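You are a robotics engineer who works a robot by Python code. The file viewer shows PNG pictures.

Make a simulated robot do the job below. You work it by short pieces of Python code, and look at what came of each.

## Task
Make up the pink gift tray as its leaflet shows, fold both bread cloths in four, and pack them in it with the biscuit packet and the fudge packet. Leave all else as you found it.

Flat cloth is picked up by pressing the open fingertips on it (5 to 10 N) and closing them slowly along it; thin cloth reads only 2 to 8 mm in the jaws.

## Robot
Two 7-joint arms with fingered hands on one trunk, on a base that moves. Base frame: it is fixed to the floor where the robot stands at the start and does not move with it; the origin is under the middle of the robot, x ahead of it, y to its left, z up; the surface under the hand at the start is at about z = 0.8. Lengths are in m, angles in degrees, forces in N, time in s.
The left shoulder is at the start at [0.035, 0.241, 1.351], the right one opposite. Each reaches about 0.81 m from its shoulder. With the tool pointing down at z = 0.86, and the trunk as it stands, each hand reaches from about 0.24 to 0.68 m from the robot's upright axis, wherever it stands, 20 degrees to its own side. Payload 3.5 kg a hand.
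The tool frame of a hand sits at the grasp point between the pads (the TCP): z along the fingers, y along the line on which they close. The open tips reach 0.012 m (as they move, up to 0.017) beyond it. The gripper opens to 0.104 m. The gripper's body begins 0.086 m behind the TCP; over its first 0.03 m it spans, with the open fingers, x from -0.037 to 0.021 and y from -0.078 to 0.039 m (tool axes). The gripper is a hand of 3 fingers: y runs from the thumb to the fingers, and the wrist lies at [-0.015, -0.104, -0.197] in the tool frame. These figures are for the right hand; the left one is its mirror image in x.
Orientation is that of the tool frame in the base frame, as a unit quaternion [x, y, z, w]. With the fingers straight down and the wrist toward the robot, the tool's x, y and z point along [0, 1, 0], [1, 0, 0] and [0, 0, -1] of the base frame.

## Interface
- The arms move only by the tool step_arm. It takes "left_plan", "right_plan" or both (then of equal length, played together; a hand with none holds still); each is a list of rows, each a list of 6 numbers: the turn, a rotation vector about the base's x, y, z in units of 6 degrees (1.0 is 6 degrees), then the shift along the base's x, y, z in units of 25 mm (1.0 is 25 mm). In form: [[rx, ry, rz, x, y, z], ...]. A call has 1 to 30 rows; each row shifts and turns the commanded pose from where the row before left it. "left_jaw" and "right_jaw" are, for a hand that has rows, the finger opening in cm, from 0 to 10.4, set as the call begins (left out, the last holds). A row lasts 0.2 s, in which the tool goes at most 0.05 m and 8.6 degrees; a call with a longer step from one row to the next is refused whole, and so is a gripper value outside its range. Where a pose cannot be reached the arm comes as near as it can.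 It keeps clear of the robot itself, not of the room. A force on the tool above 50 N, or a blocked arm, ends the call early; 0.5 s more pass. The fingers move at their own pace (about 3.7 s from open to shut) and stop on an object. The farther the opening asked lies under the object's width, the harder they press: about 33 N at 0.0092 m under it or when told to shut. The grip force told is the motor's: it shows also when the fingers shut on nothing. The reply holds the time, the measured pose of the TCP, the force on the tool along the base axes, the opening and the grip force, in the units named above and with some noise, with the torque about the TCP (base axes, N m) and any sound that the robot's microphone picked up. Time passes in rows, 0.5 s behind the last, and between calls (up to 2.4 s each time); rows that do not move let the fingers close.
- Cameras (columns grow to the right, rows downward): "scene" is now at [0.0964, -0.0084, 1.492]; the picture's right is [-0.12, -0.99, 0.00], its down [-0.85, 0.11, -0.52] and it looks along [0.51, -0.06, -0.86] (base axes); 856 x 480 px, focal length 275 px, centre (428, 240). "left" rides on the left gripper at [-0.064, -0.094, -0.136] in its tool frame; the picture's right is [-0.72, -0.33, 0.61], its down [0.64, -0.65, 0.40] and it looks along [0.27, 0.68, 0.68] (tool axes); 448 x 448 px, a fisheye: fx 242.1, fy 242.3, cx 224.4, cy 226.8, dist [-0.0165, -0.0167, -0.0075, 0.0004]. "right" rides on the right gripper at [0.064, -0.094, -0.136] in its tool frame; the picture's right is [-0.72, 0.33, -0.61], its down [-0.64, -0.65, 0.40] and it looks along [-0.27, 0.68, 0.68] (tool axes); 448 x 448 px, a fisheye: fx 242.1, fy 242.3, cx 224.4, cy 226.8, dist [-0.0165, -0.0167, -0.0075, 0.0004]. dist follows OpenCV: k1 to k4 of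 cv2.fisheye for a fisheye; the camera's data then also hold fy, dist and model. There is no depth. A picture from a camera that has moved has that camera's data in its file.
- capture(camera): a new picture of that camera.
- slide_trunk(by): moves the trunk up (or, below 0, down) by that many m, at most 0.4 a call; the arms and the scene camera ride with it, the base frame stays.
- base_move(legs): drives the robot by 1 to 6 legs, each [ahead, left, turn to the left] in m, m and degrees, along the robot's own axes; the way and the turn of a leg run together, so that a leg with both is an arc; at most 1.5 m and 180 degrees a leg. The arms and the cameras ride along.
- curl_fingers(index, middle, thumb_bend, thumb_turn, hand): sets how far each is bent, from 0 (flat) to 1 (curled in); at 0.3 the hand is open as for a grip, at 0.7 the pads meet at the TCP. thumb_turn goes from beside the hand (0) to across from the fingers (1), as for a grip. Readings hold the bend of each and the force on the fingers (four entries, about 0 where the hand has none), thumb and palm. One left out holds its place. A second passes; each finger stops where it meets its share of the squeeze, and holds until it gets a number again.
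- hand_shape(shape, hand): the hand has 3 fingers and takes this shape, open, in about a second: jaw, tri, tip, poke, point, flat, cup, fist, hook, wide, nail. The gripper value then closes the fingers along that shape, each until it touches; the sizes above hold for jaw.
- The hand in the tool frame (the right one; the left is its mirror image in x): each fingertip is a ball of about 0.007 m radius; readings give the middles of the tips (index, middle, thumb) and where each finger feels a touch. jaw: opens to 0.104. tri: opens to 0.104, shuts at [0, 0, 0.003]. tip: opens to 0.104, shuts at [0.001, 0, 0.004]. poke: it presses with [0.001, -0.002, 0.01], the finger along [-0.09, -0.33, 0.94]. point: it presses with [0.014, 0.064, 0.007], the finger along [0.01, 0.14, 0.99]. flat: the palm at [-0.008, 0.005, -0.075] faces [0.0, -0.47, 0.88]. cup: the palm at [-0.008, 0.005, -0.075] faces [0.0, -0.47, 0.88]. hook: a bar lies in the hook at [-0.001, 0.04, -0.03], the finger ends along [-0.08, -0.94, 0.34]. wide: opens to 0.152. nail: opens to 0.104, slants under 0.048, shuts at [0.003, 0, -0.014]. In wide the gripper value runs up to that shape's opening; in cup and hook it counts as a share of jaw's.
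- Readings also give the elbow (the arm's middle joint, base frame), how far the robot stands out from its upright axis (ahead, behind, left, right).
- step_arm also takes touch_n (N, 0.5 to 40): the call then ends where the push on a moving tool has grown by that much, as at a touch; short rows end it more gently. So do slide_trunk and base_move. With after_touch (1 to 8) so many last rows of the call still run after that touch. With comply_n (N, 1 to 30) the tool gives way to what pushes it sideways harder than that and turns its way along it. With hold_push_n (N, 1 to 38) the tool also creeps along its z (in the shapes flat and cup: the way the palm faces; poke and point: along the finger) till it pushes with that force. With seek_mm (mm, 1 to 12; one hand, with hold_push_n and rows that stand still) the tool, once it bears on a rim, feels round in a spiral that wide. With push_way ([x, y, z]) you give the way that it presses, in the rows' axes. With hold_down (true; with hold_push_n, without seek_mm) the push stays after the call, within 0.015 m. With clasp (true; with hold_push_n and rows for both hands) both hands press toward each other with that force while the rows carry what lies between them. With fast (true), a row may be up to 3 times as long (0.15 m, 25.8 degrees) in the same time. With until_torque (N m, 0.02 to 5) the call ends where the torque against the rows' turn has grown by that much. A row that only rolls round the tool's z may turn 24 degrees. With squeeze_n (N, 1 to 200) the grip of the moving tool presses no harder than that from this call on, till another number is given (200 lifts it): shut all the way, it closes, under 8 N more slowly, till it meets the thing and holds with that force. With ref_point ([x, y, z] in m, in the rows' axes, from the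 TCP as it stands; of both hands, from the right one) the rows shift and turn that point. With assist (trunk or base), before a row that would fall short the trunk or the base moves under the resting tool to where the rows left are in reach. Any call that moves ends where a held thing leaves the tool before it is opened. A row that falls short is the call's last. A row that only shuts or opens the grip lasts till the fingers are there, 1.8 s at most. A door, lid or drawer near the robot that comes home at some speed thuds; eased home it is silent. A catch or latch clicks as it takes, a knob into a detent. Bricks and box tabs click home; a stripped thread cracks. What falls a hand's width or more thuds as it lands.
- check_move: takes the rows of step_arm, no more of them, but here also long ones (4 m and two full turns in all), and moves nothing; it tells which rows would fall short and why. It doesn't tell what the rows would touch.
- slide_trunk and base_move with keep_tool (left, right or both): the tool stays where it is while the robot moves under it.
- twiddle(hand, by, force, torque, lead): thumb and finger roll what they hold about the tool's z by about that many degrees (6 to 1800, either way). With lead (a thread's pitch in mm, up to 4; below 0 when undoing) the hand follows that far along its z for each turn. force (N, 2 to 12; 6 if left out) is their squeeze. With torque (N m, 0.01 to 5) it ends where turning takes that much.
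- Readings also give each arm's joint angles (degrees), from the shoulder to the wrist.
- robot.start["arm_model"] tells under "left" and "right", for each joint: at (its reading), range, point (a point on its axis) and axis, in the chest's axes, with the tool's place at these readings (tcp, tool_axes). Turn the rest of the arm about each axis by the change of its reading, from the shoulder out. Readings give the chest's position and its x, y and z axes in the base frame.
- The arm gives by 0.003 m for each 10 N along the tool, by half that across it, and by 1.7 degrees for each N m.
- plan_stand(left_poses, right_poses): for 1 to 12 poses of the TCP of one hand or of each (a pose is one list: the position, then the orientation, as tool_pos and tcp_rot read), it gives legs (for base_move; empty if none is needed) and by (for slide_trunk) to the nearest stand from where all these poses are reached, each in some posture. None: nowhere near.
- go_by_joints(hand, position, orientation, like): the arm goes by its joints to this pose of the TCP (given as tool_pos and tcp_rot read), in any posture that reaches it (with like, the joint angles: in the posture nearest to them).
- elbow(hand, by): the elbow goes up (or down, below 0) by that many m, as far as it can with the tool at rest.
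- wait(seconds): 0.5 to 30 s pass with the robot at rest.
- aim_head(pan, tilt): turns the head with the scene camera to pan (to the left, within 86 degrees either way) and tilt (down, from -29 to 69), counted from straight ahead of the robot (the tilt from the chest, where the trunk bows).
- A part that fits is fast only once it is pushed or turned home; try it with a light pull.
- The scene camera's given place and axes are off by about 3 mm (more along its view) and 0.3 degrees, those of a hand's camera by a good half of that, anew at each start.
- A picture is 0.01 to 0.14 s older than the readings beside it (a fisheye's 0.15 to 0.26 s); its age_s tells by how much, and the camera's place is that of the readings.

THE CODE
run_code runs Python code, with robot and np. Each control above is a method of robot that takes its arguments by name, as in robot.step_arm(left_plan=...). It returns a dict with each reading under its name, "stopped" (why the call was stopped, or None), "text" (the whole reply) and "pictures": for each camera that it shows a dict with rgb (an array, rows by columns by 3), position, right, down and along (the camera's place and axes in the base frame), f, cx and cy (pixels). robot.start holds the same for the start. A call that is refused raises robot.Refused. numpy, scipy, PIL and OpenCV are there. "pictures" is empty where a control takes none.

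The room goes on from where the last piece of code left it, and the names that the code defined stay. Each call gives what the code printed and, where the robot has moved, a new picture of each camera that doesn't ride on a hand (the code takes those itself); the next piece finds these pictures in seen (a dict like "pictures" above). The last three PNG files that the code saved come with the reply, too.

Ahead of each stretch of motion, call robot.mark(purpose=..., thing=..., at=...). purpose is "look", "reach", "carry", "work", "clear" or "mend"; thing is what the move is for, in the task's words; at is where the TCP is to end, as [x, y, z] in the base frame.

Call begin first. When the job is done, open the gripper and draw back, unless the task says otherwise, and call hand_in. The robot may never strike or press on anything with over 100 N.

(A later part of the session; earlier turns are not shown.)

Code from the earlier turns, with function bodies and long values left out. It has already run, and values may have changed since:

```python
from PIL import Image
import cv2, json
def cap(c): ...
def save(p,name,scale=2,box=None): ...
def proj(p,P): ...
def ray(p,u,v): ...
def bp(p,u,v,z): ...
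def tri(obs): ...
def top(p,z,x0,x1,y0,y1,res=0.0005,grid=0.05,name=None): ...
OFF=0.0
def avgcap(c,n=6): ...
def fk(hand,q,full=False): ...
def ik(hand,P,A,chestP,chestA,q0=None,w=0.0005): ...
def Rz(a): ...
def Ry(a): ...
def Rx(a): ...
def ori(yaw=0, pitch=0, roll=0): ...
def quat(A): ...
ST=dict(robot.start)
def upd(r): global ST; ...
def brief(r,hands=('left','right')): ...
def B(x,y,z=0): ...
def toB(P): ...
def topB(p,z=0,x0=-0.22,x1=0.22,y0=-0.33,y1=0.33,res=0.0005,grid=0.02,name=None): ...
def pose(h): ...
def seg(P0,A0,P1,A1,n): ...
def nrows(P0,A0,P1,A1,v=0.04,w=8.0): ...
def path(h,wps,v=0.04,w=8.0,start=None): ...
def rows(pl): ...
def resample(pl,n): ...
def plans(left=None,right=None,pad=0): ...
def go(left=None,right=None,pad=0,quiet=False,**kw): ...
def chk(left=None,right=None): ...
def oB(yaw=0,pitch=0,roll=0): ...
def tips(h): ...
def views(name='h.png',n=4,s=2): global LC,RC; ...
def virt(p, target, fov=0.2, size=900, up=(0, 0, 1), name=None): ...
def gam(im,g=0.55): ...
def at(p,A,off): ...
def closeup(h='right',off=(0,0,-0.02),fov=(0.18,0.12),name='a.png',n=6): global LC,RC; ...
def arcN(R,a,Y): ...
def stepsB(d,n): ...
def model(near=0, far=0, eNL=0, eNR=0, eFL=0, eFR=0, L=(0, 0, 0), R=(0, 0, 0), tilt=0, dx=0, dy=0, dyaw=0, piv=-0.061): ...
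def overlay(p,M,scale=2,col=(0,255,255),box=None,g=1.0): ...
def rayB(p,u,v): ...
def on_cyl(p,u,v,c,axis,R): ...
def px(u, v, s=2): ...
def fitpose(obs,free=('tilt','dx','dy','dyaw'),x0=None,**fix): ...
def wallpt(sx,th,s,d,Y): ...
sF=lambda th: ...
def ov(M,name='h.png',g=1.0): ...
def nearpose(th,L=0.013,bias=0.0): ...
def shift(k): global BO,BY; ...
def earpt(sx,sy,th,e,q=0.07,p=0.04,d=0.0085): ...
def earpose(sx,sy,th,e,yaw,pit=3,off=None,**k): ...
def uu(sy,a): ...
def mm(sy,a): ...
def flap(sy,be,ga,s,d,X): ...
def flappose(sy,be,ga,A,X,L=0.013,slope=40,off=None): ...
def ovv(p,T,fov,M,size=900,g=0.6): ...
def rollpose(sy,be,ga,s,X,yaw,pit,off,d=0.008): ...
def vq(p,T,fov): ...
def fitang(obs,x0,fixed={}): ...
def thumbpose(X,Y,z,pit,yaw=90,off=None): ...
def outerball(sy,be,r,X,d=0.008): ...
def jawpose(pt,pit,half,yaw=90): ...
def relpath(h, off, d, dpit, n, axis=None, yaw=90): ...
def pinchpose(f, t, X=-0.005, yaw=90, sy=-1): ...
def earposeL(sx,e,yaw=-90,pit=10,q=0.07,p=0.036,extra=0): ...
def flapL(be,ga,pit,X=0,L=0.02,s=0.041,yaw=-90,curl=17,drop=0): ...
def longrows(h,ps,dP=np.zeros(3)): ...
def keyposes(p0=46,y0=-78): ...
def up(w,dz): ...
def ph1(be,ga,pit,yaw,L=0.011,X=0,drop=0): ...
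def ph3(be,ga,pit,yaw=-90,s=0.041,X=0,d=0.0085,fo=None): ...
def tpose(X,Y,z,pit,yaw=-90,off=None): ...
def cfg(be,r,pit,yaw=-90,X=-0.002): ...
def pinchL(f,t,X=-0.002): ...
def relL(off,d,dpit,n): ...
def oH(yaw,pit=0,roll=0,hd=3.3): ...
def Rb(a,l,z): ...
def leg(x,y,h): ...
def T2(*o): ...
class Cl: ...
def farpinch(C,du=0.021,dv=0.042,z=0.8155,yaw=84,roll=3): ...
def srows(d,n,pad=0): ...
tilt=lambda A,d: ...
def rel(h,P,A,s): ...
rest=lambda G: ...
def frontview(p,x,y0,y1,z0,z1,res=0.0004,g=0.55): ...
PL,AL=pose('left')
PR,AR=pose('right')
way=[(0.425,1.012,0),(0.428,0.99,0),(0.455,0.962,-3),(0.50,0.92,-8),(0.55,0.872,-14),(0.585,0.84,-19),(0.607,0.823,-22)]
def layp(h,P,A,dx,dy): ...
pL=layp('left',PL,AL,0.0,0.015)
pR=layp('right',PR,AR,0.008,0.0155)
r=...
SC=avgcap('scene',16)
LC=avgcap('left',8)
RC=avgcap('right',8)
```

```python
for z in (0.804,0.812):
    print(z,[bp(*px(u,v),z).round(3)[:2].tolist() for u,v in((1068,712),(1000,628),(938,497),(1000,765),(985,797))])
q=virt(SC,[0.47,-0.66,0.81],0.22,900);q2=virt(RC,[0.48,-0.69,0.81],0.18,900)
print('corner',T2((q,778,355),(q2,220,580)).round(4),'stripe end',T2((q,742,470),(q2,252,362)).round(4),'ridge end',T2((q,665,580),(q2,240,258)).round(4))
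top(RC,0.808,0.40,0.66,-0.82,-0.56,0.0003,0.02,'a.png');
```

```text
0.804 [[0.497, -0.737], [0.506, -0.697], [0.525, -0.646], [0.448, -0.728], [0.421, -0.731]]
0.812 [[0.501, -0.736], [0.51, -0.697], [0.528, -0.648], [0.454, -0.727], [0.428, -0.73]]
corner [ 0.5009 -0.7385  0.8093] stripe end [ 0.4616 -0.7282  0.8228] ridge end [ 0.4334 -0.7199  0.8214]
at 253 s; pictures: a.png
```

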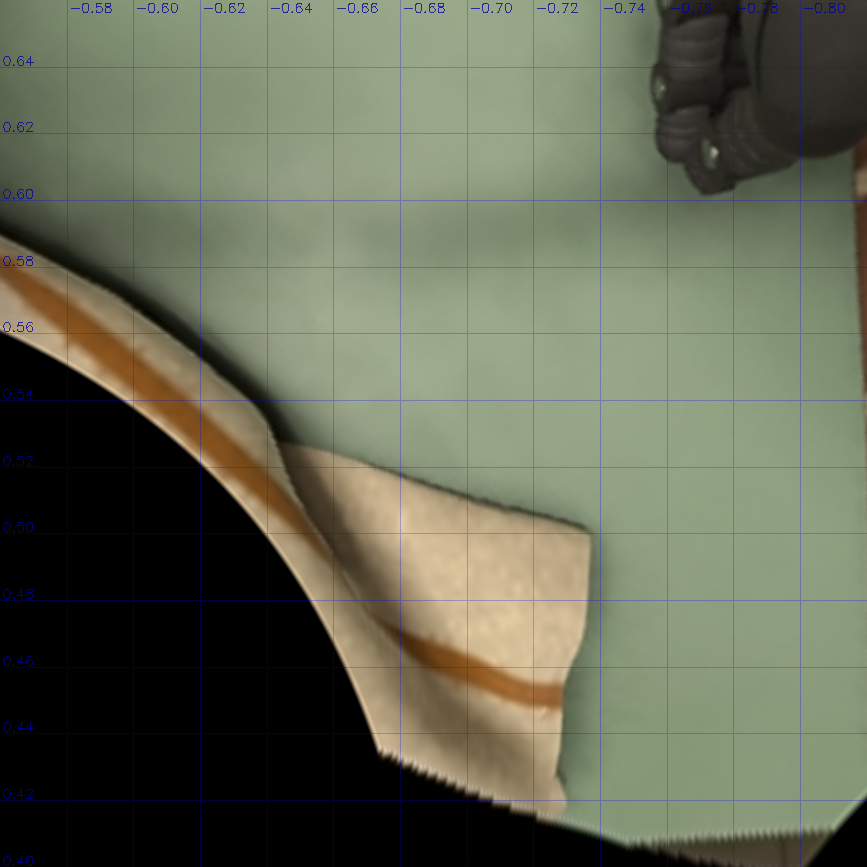

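```python
import inspect
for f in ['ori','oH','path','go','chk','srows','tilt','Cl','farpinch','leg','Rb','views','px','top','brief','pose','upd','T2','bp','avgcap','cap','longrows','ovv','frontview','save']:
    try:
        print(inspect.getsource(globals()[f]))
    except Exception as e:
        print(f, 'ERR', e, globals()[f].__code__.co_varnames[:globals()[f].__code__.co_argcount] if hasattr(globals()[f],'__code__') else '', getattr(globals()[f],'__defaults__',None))
views()
```

```text
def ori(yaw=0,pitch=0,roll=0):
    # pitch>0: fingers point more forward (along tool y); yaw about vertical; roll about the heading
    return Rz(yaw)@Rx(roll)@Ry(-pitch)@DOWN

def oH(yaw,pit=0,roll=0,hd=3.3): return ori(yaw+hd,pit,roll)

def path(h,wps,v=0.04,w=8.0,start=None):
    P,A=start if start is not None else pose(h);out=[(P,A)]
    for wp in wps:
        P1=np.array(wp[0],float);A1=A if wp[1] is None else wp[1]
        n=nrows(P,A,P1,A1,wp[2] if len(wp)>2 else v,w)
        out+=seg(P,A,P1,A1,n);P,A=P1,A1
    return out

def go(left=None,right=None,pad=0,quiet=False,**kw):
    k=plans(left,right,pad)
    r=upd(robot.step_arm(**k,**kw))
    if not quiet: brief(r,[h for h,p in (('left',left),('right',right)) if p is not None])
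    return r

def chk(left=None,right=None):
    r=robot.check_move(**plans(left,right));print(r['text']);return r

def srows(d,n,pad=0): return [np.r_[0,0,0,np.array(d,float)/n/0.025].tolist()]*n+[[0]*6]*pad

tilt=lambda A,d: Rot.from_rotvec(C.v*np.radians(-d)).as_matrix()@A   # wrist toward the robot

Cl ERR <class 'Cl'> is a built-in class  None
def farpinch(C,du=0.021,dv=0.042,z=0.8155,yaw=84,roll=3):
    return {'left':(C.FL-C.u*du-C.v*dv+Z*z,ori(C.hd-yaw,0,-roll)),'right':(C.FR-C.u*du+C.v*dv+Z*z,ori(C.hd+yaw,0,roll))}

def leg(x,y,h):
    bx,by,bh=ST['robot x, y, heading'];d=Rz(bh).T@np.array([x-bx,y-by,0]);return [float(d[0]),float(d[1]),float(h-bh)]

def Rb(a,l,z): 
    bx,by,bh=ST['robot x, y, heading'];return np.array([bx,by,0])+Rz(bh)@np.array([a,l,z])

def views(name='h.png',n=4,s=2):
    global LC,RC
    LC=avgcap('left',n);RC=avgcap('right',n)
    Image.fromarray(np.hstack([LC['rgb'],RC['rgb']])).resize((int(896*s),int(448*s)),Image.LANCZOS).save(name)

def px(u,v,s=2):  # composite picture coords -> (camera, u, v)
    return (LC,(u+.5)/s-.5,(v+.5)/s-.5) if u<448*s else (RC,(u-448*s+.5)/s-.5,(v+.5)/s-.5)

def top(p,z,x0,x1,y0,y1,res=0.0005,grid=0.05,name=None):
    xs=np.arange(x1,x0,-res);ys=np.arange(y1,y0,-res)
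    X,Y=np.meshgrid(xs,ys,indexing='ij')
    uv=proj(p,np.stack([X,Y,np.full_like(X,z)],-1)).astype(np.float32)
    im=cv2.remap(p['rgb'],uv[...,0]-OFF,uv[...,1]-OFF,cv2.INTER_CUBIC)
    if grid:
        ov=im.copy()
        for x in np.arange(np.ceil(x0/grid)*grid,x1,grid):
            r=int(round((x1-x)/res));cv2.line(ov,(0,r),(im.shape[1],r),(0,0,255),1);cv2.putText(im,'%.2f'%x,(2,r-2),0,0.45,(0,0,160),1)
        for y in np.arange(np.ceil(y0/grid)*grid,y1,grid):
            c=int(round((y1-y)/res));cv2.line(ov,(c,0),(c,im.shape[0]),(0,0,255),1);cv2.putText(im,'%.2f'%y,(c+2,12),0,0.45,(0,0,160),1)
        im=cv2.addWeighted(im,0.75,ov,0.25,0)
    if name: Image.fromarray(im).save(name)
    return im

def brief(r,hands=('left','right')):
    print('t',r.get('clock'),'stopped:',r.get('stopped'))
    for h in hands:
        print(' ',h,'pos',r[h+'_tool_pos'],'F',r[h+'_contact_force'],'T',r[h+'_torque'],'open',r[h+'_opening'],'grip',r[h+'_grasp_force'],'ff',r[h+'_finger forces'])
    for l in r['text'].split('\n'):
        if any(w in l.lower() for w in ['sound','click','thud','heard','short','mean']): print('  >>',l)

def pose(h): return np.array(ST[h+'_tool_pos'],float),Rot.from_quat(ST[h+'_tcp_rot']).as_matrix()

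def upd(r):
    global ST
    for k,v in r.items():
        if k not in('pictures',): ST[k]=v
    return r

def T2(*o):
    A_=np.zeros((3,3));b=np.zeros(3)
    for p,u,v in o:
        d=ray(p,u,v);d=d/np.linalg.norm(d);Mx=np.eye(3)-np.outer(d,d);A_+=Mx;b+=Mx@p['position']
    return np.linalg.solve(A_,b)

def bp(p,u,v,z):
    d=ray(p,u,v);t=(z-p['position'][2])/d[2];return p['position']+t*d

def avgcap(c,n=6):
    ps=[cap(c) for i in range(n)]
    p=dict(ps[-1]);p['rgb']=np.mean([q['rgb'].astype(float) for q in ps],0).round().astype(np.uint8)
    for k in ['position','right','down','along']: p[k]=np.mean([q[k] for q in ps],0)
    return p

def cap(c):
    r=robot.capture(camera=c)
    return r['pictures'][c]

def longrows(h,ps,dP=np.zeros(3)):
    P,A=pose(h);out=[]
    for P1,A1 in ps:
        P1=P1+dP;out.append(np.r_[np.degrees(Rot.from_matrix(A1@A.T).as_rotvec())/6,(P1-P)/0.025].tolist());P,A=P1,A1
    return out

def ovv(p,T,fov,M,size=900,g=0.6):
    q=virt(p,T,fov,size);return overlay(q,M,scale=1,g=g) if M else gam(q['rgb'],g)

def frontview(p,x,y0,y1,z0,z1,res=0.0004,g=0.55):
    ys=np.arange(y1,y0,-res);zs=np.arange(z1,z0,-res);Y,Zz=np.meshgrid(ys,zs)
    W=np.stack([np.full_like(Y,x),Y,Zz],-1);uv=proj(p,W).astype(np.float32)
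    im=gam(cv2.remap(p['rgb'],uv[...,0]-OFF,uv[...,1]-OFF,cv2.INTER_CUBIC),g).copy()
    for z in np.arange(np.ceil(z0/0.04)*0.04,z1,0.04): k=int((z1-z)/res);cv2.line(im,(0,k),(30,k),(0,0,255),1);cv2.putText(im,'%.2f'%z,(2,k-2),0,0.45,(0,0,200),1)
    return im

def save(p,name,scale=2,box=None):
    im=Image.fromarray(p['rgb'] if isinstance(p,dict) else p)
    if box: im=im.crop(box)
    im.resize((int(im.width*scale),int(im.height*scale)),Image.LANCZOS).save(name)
at 253 s; pictures: h.png
```

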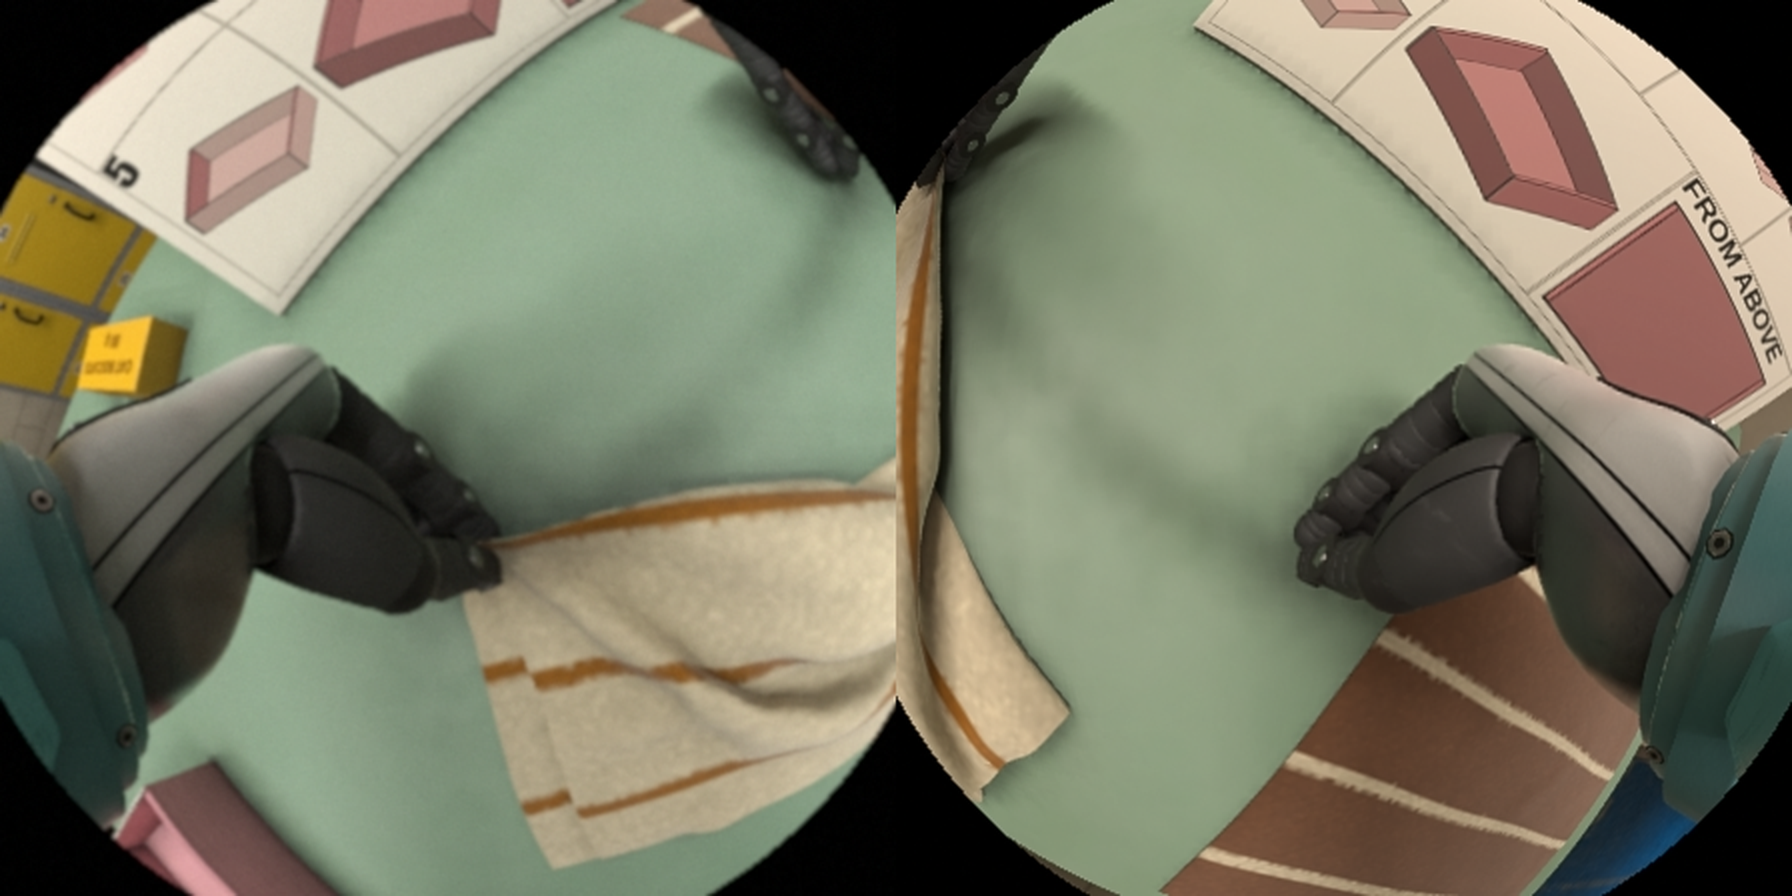

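```python
SC=avgcap('scene',8)
save(SC,'s.png',2)
top(SC,0.81,0.33,0.75,-0.86,-0.36,res=0.0005,name='t.png')
print(ST['left_tool_pos'],ST['right_tool_pos'],ST['robot x, y, heading'])
print([k for k in ST])
```

```text
[0.6075, -0.525, 0.8231] [0.6152, -0.7682, 0.8236] [0.0529, -0.6798, 3.8]
['stopped', 'text', 'clock', 'left_tool_pos', 'left_tcp_rot', 'left_contact_force', 'left_torque', 'left_opening', 'left_grasp_force', 'left_shape', 'left_bend', 'left_finger forces', 'left_fingertips', 'left_joint angles', 'left_elbow', 'right_tool_pos', 'right_tcp_rot', 'right_contact_force', 'right_torque', 'right_opening', 'right_grasp_force', 'right_shape', 'right_bend', 'right_finger forces', 'right_fingertips', 'right_joint angles', 'right_elbow', 'trunk travel left (down, up)', 'robot x, y, heading', 'stands out', 'chest position', 'chest axes', 'head pan, tilt', 'pictures', 'arm_model', 'right hand out of reach, approached as far as the arm can', "left joints allow a turn about the tool's z of", "right joints allow a turn about the tool's z of", 'left_mean force', 'left_still pressing with', 'left_touch', 'right_mean force', 'right_touch', 'stopped in row 6 (right hand)', 'stopped in row 5 (right hand)', 'stopped in row 7 (right hand)', 'stopped in row 1 (right hand)', 'heard', 'right_still pressing with', 'stopped in row 7 (left hand)', 'stopped in row 8 (left hand)', 'stopped in row 6 (left hand)']
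at 253 s; pictures: s.png, t.png
```

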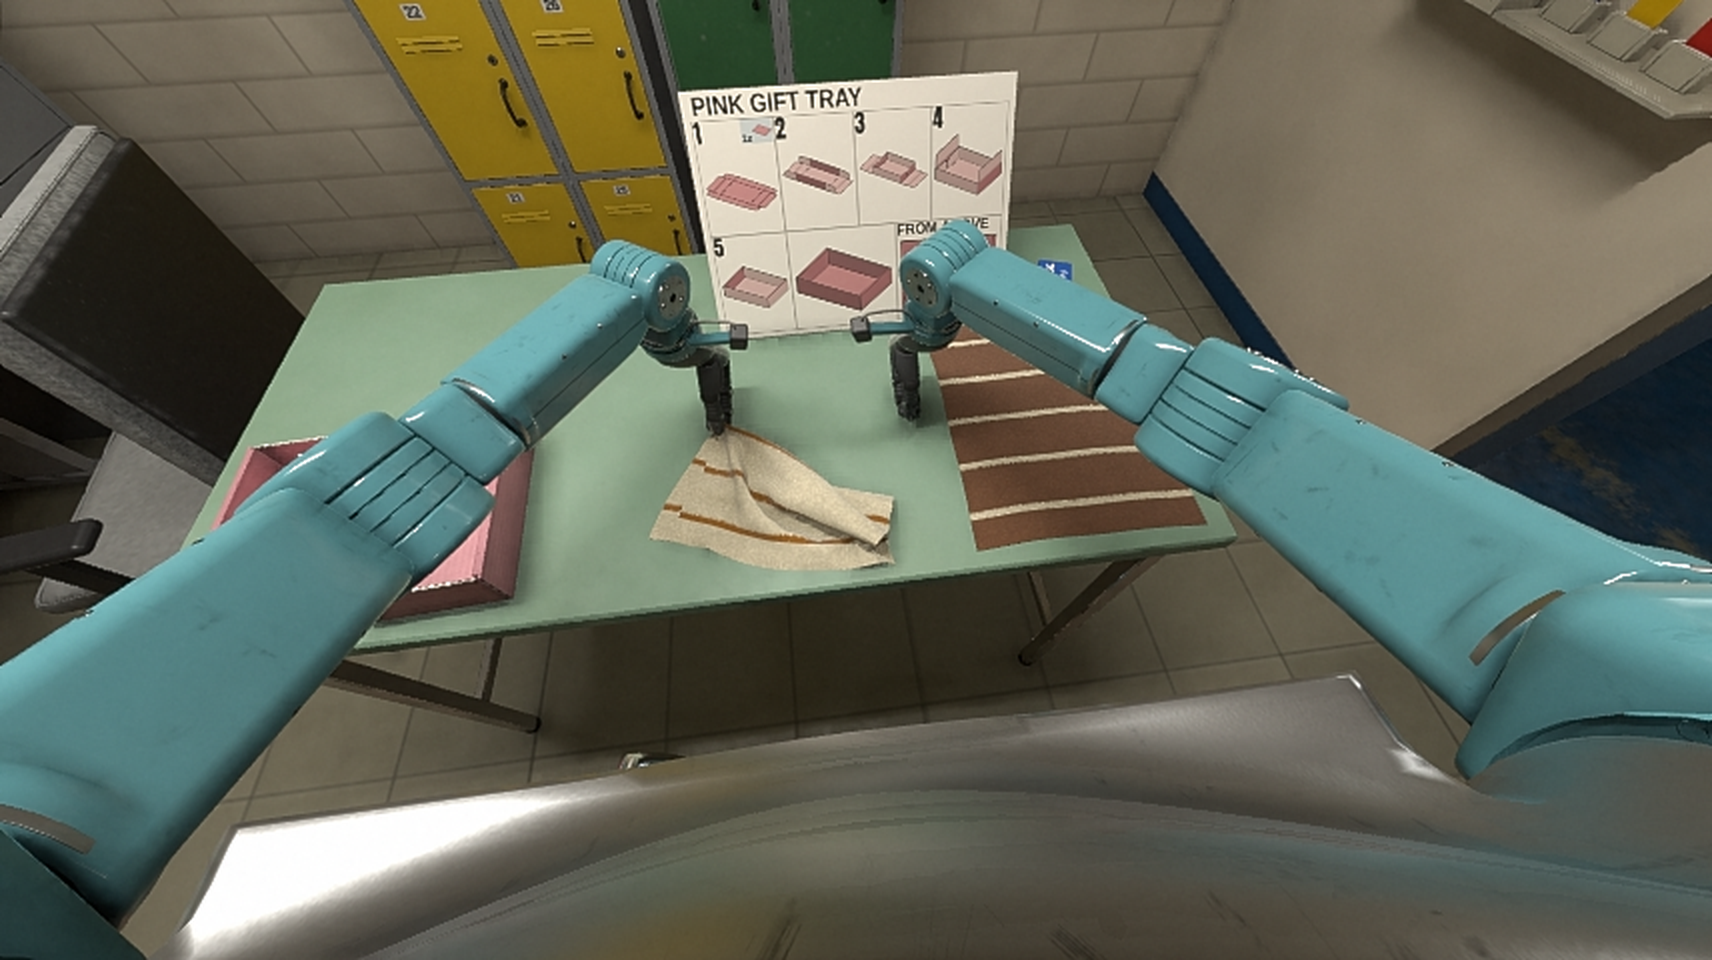

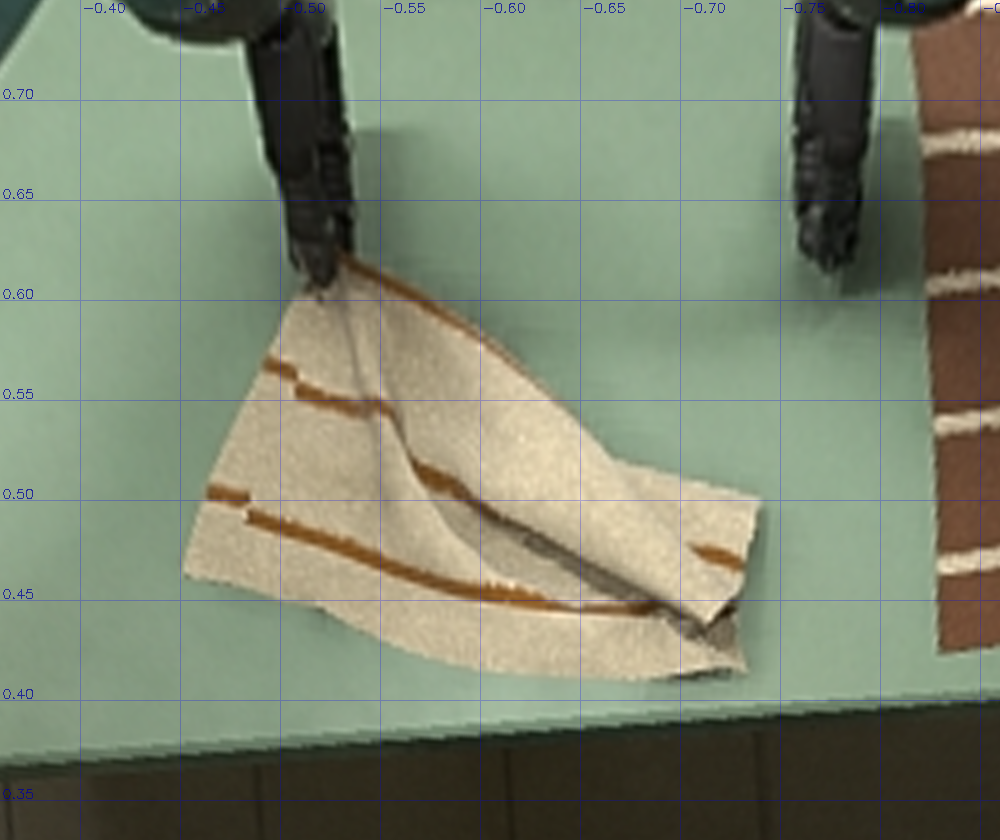

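```python
RC=avgcap('right',10);LC=avgcap('left',10);SC=avgcap('scene',16)
a=ovv(RC,np.array([0.50,-0.68,0.815]),60,None,900,0.7)
b=ovv(SC,np.array([0.48,-0.66,0.815]),20,None,900,0.8)
Image.fromarray(np.hstack([a,b])).save('a.png')
c=ovv(LC,np.array([0.52,-0.58,0.815]),80,None,900,0.8)
Image.fromarray(c).save('b.png')
```

```text
at 253 s; pictures: a.png, b.png
```

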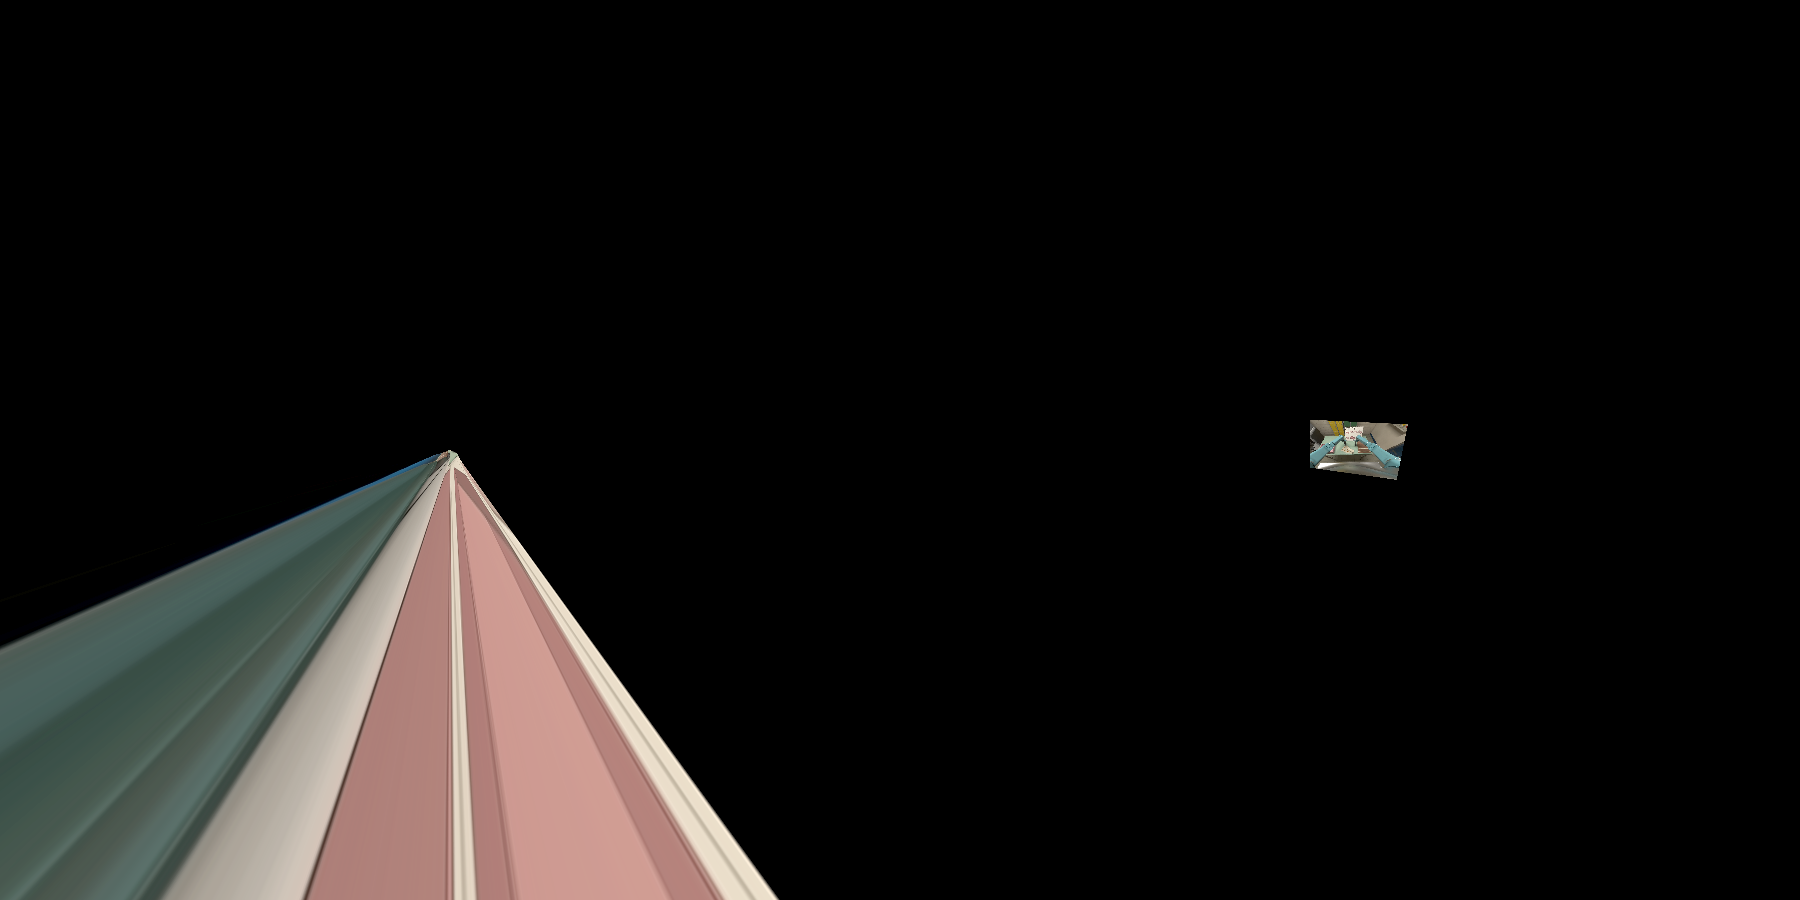

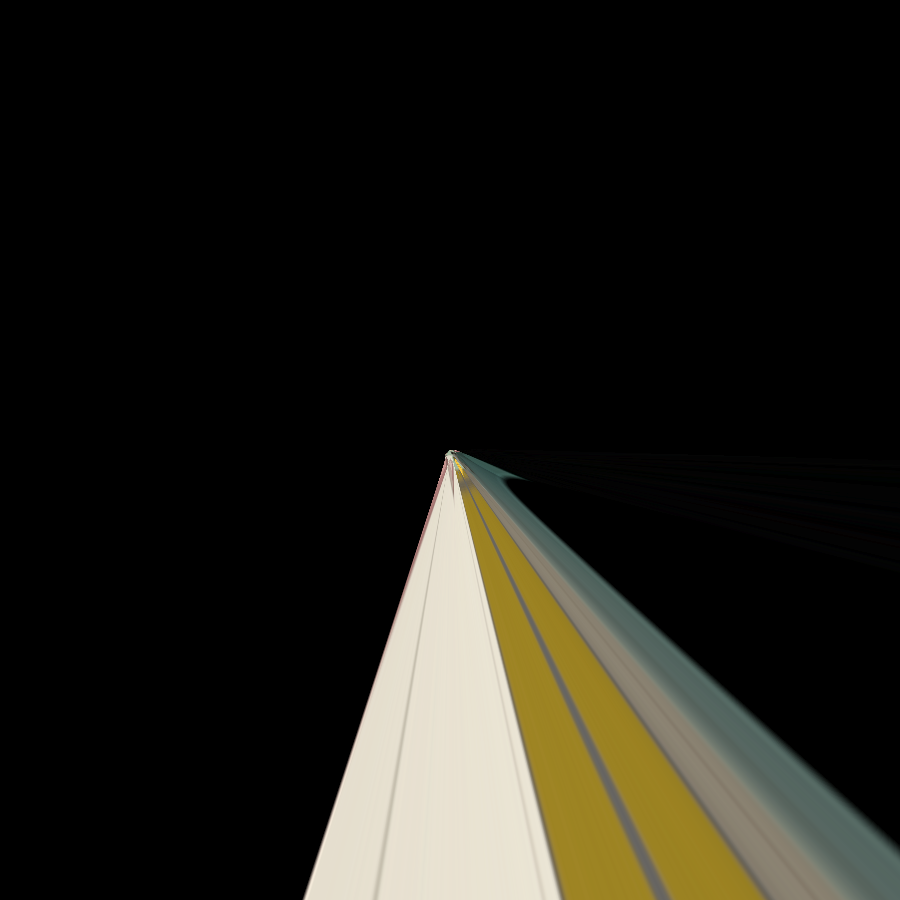

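```python
a=ovv(RC,np.array([0.50,-0.68,0.815]),0.25,None,900,0.7)
b=ovv(SC,np.array([0.48,-0.67,0.815]),0.22,None,900,0.8)
Image.fromarray(np.hstack([a,b])).save('a.png')
c=ovv(LC,np.array([0.52,-0.58,0.815]),0.33,None,900,0.8)
Image.fromarray(c).save('b.png')
```

```text
at 253 s; pictures: a.png, b.png
```

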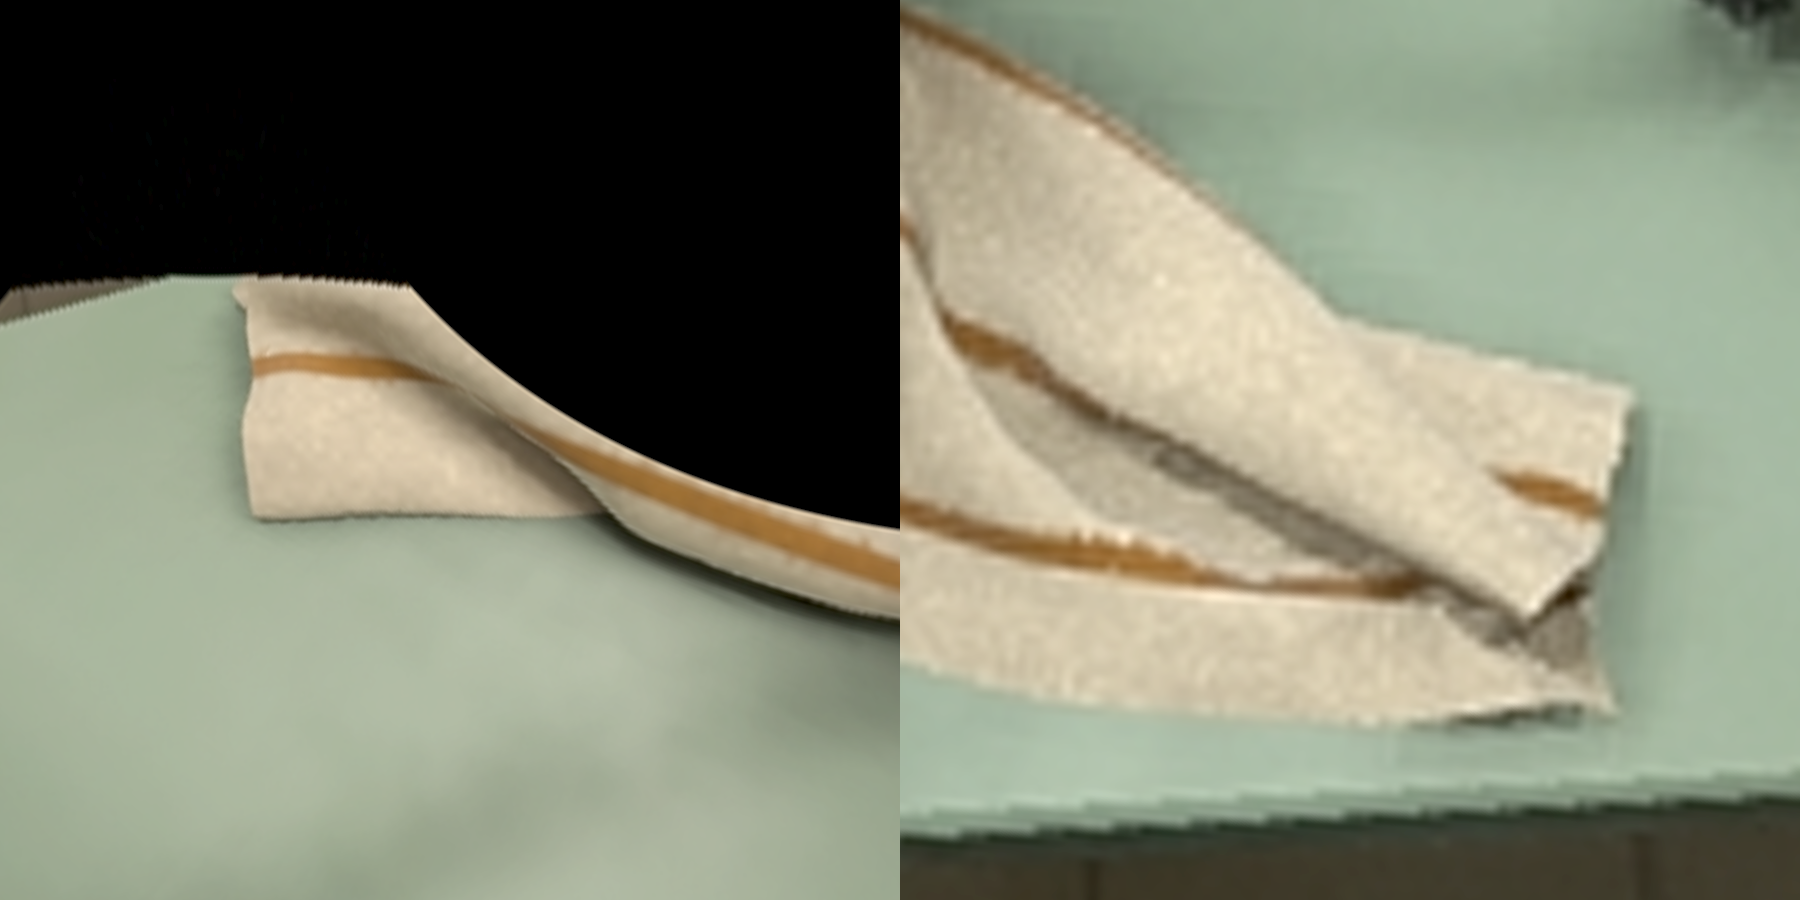

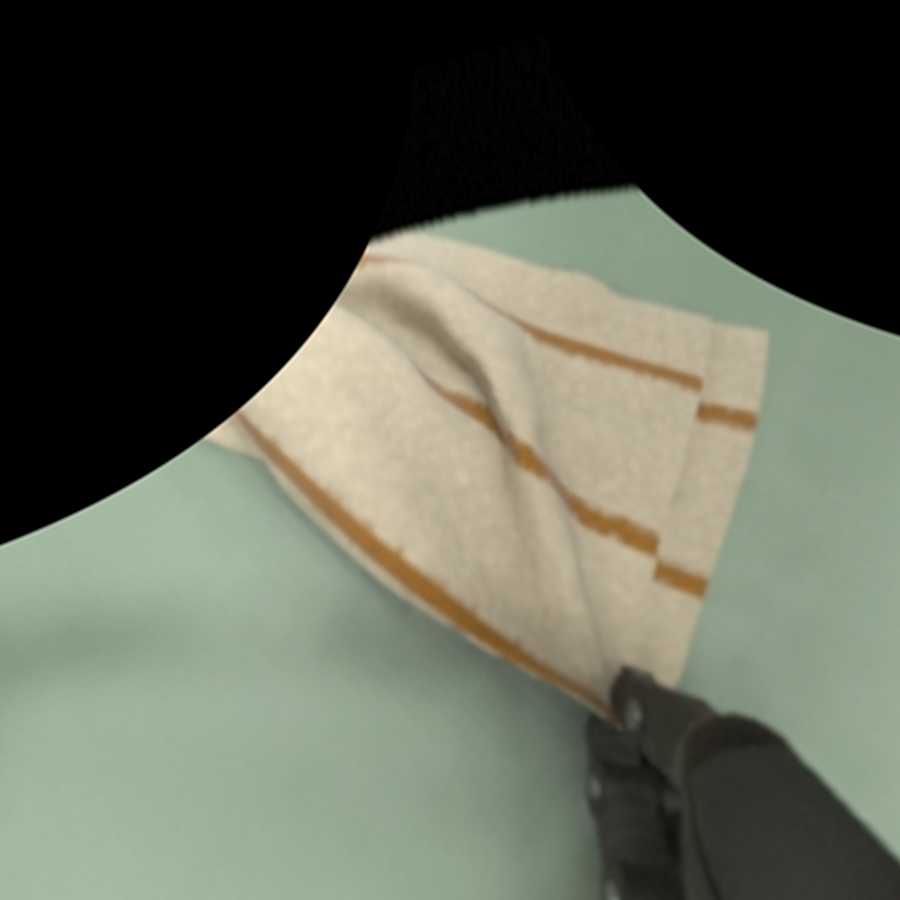

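```python
P=np.array([0.462,-0.762,0.858]);A=ori(80,12,0)
R=path('right',[((0.59,-0.772,0.852),ori(20,-15,0)),(P,A)])
print(len(R))
r=chk(right=R)
if 'every row' in r['text']:
    robot.mark(purpose='mend',thing='cream bread cloth',at=P.tolist())
    go(right=R,right_jaw=4.0)
    views(n=8)
    a=ovv(RC,np.array([0.46,-0.715,0.812]),0.17,None,1100,0.6);Image.fromarray(a).save('a.png')
```

```text
13
every row is in reach
right fingertips at the last pose, as now bent (base frame): [[0.457, -0.757, 0.855], [0.473, -0.761, 0.854], [0.462, -0.767, 0.854]]
t 255.5 stopped: None
  right pos [0.4628, -0.7626, 0.8578] F [-0.3, 0.0, -0.5] T [0.06, -0.04, -0.05] open 0.0397 grip 0.1 ff [0.0, 0.0, 0.0, 0.0, 0.1, 0.1]
at 256 s; pictures: scene, h.png, a.png
```

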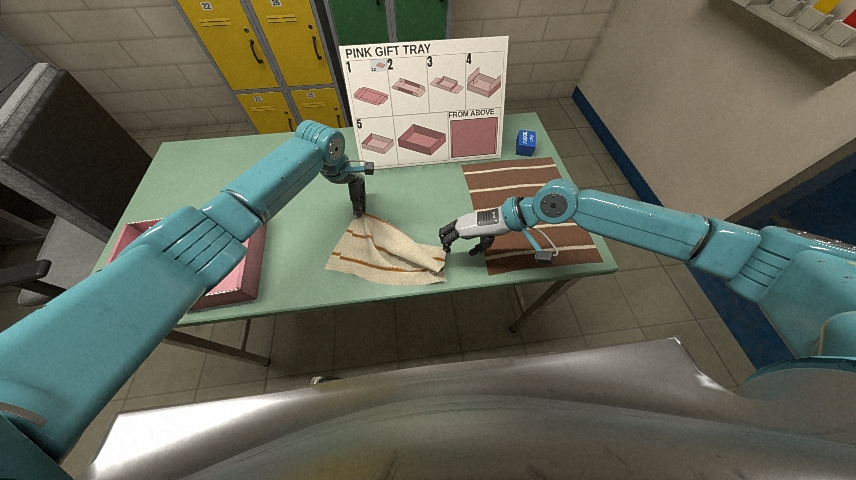

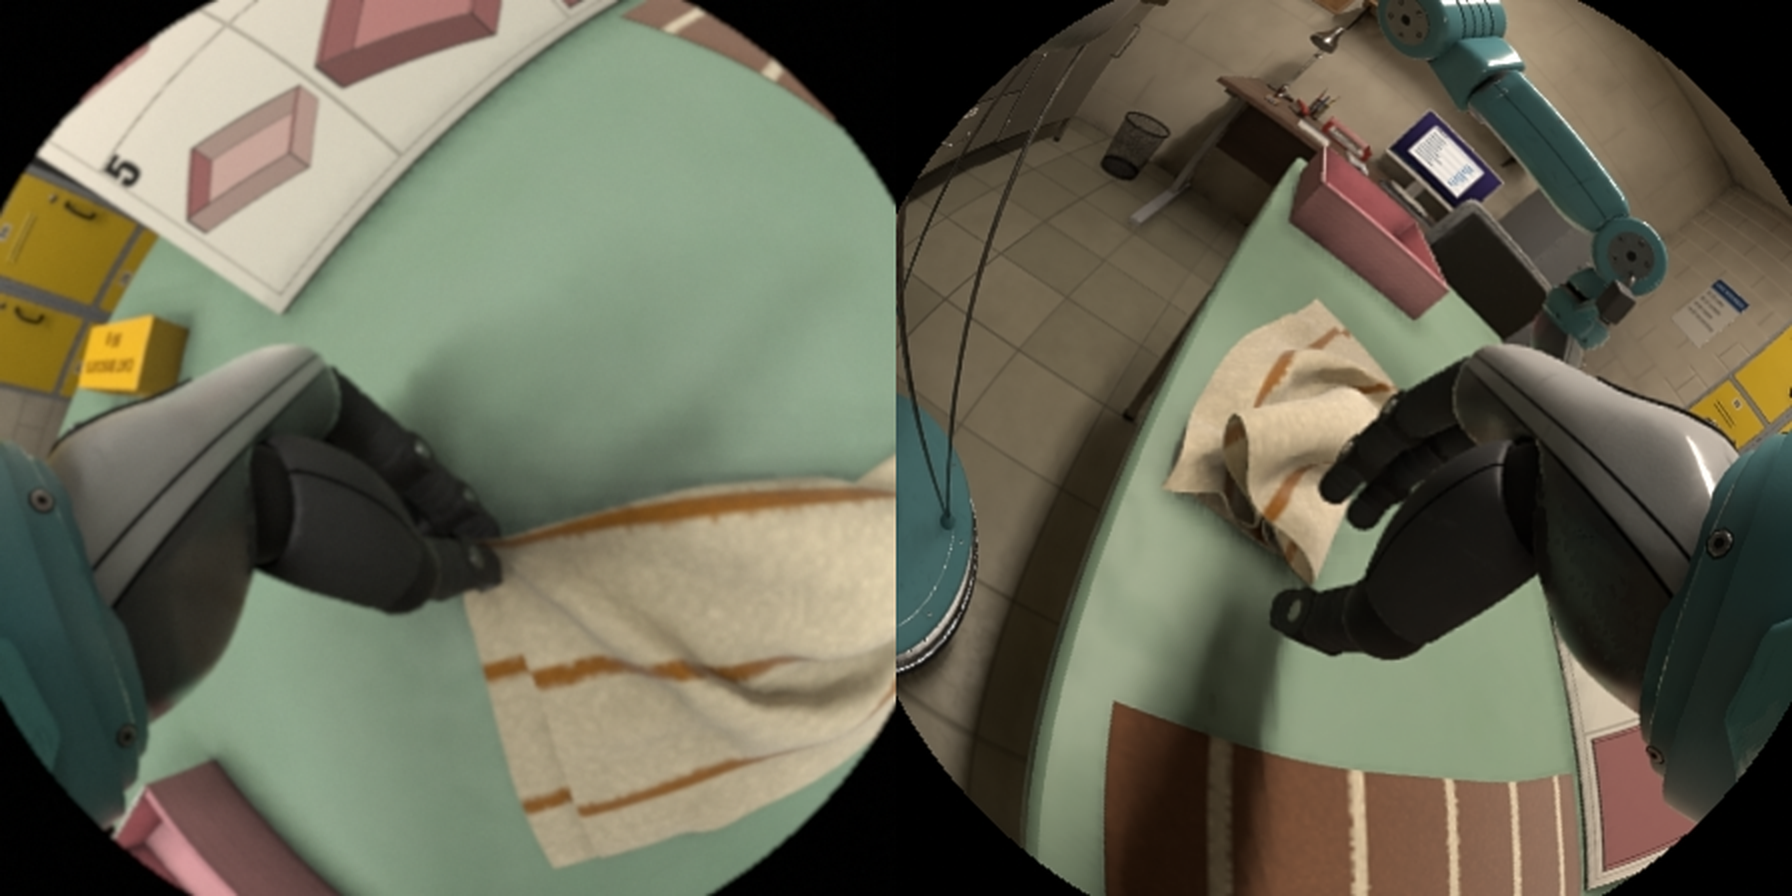

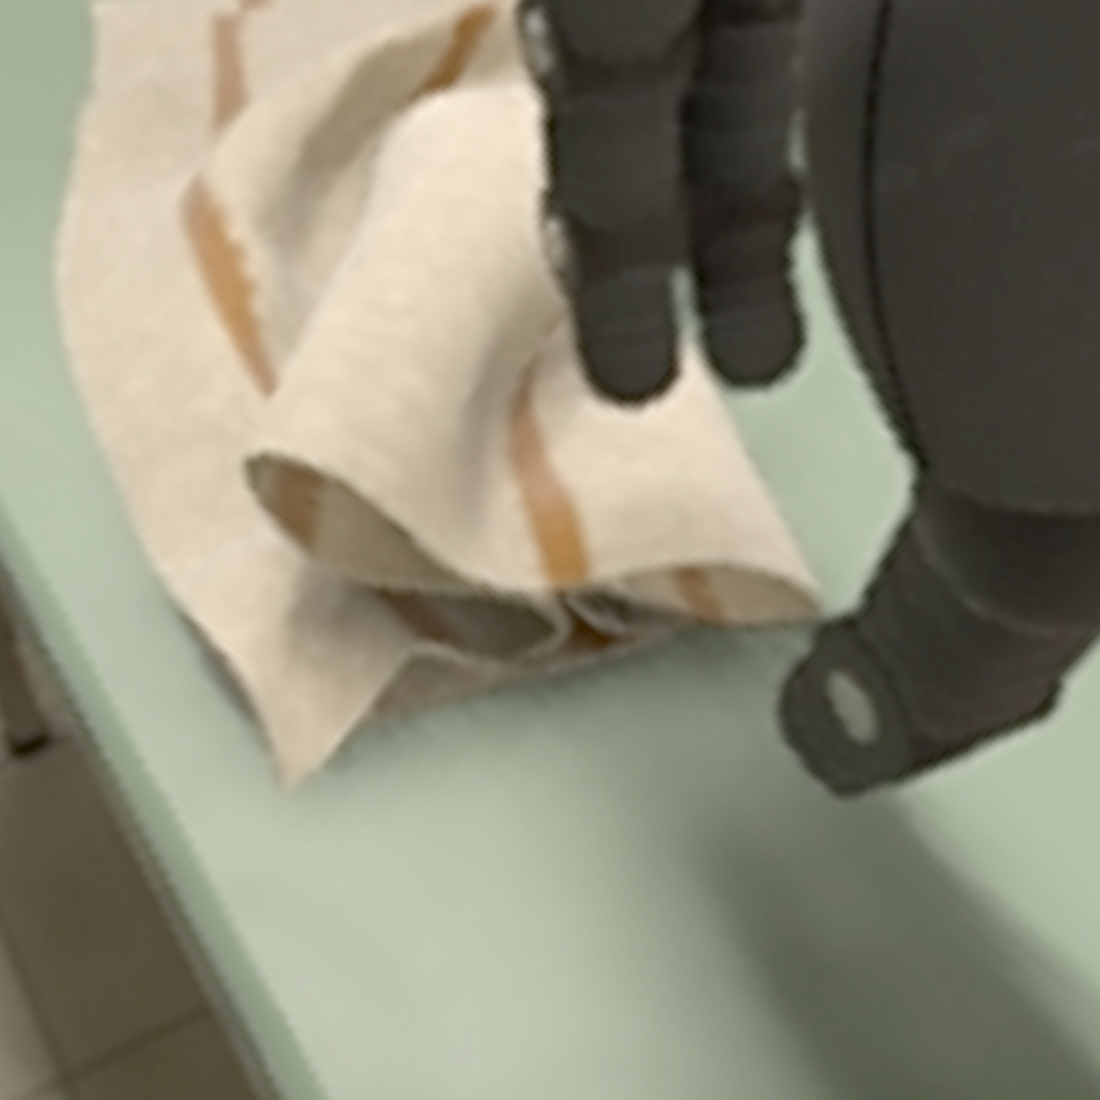

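```python
SC=avgcap('scene',16)
qR=virt(RC,np.array([0.46,-0.715,0.812]),0.17,1100)
qS=virt(SC,np.array([0.45,-0.70,0.815]),0.17,1100)
qL=virt(LC,np.array([0.48,-0.48,0.805]),0.17,1100)
qS2=virt(SC,np.array([0.48,-0.48,0.805]),0.17,1100)
Image.fromarray(np.hstack([gam(qS['rgb'],0.8),gam(qS2['rgb'],0.8)])).resize((1800,900)).save('a.png')
a=top(LC,0.804,0.40,0.63,-0.62,-0.42,res=0.00025,grid=0.02)
b=top(RC,0.806,0.37,0.60,-0.76,-0.52,res=0.00025,grid=0.02)
Image.fromarray(np.hstack([a[:920],gam(b,0.7)[:920]])).save('b.png')
```

```text
at 256 s; pictures: a.png, b.png
```

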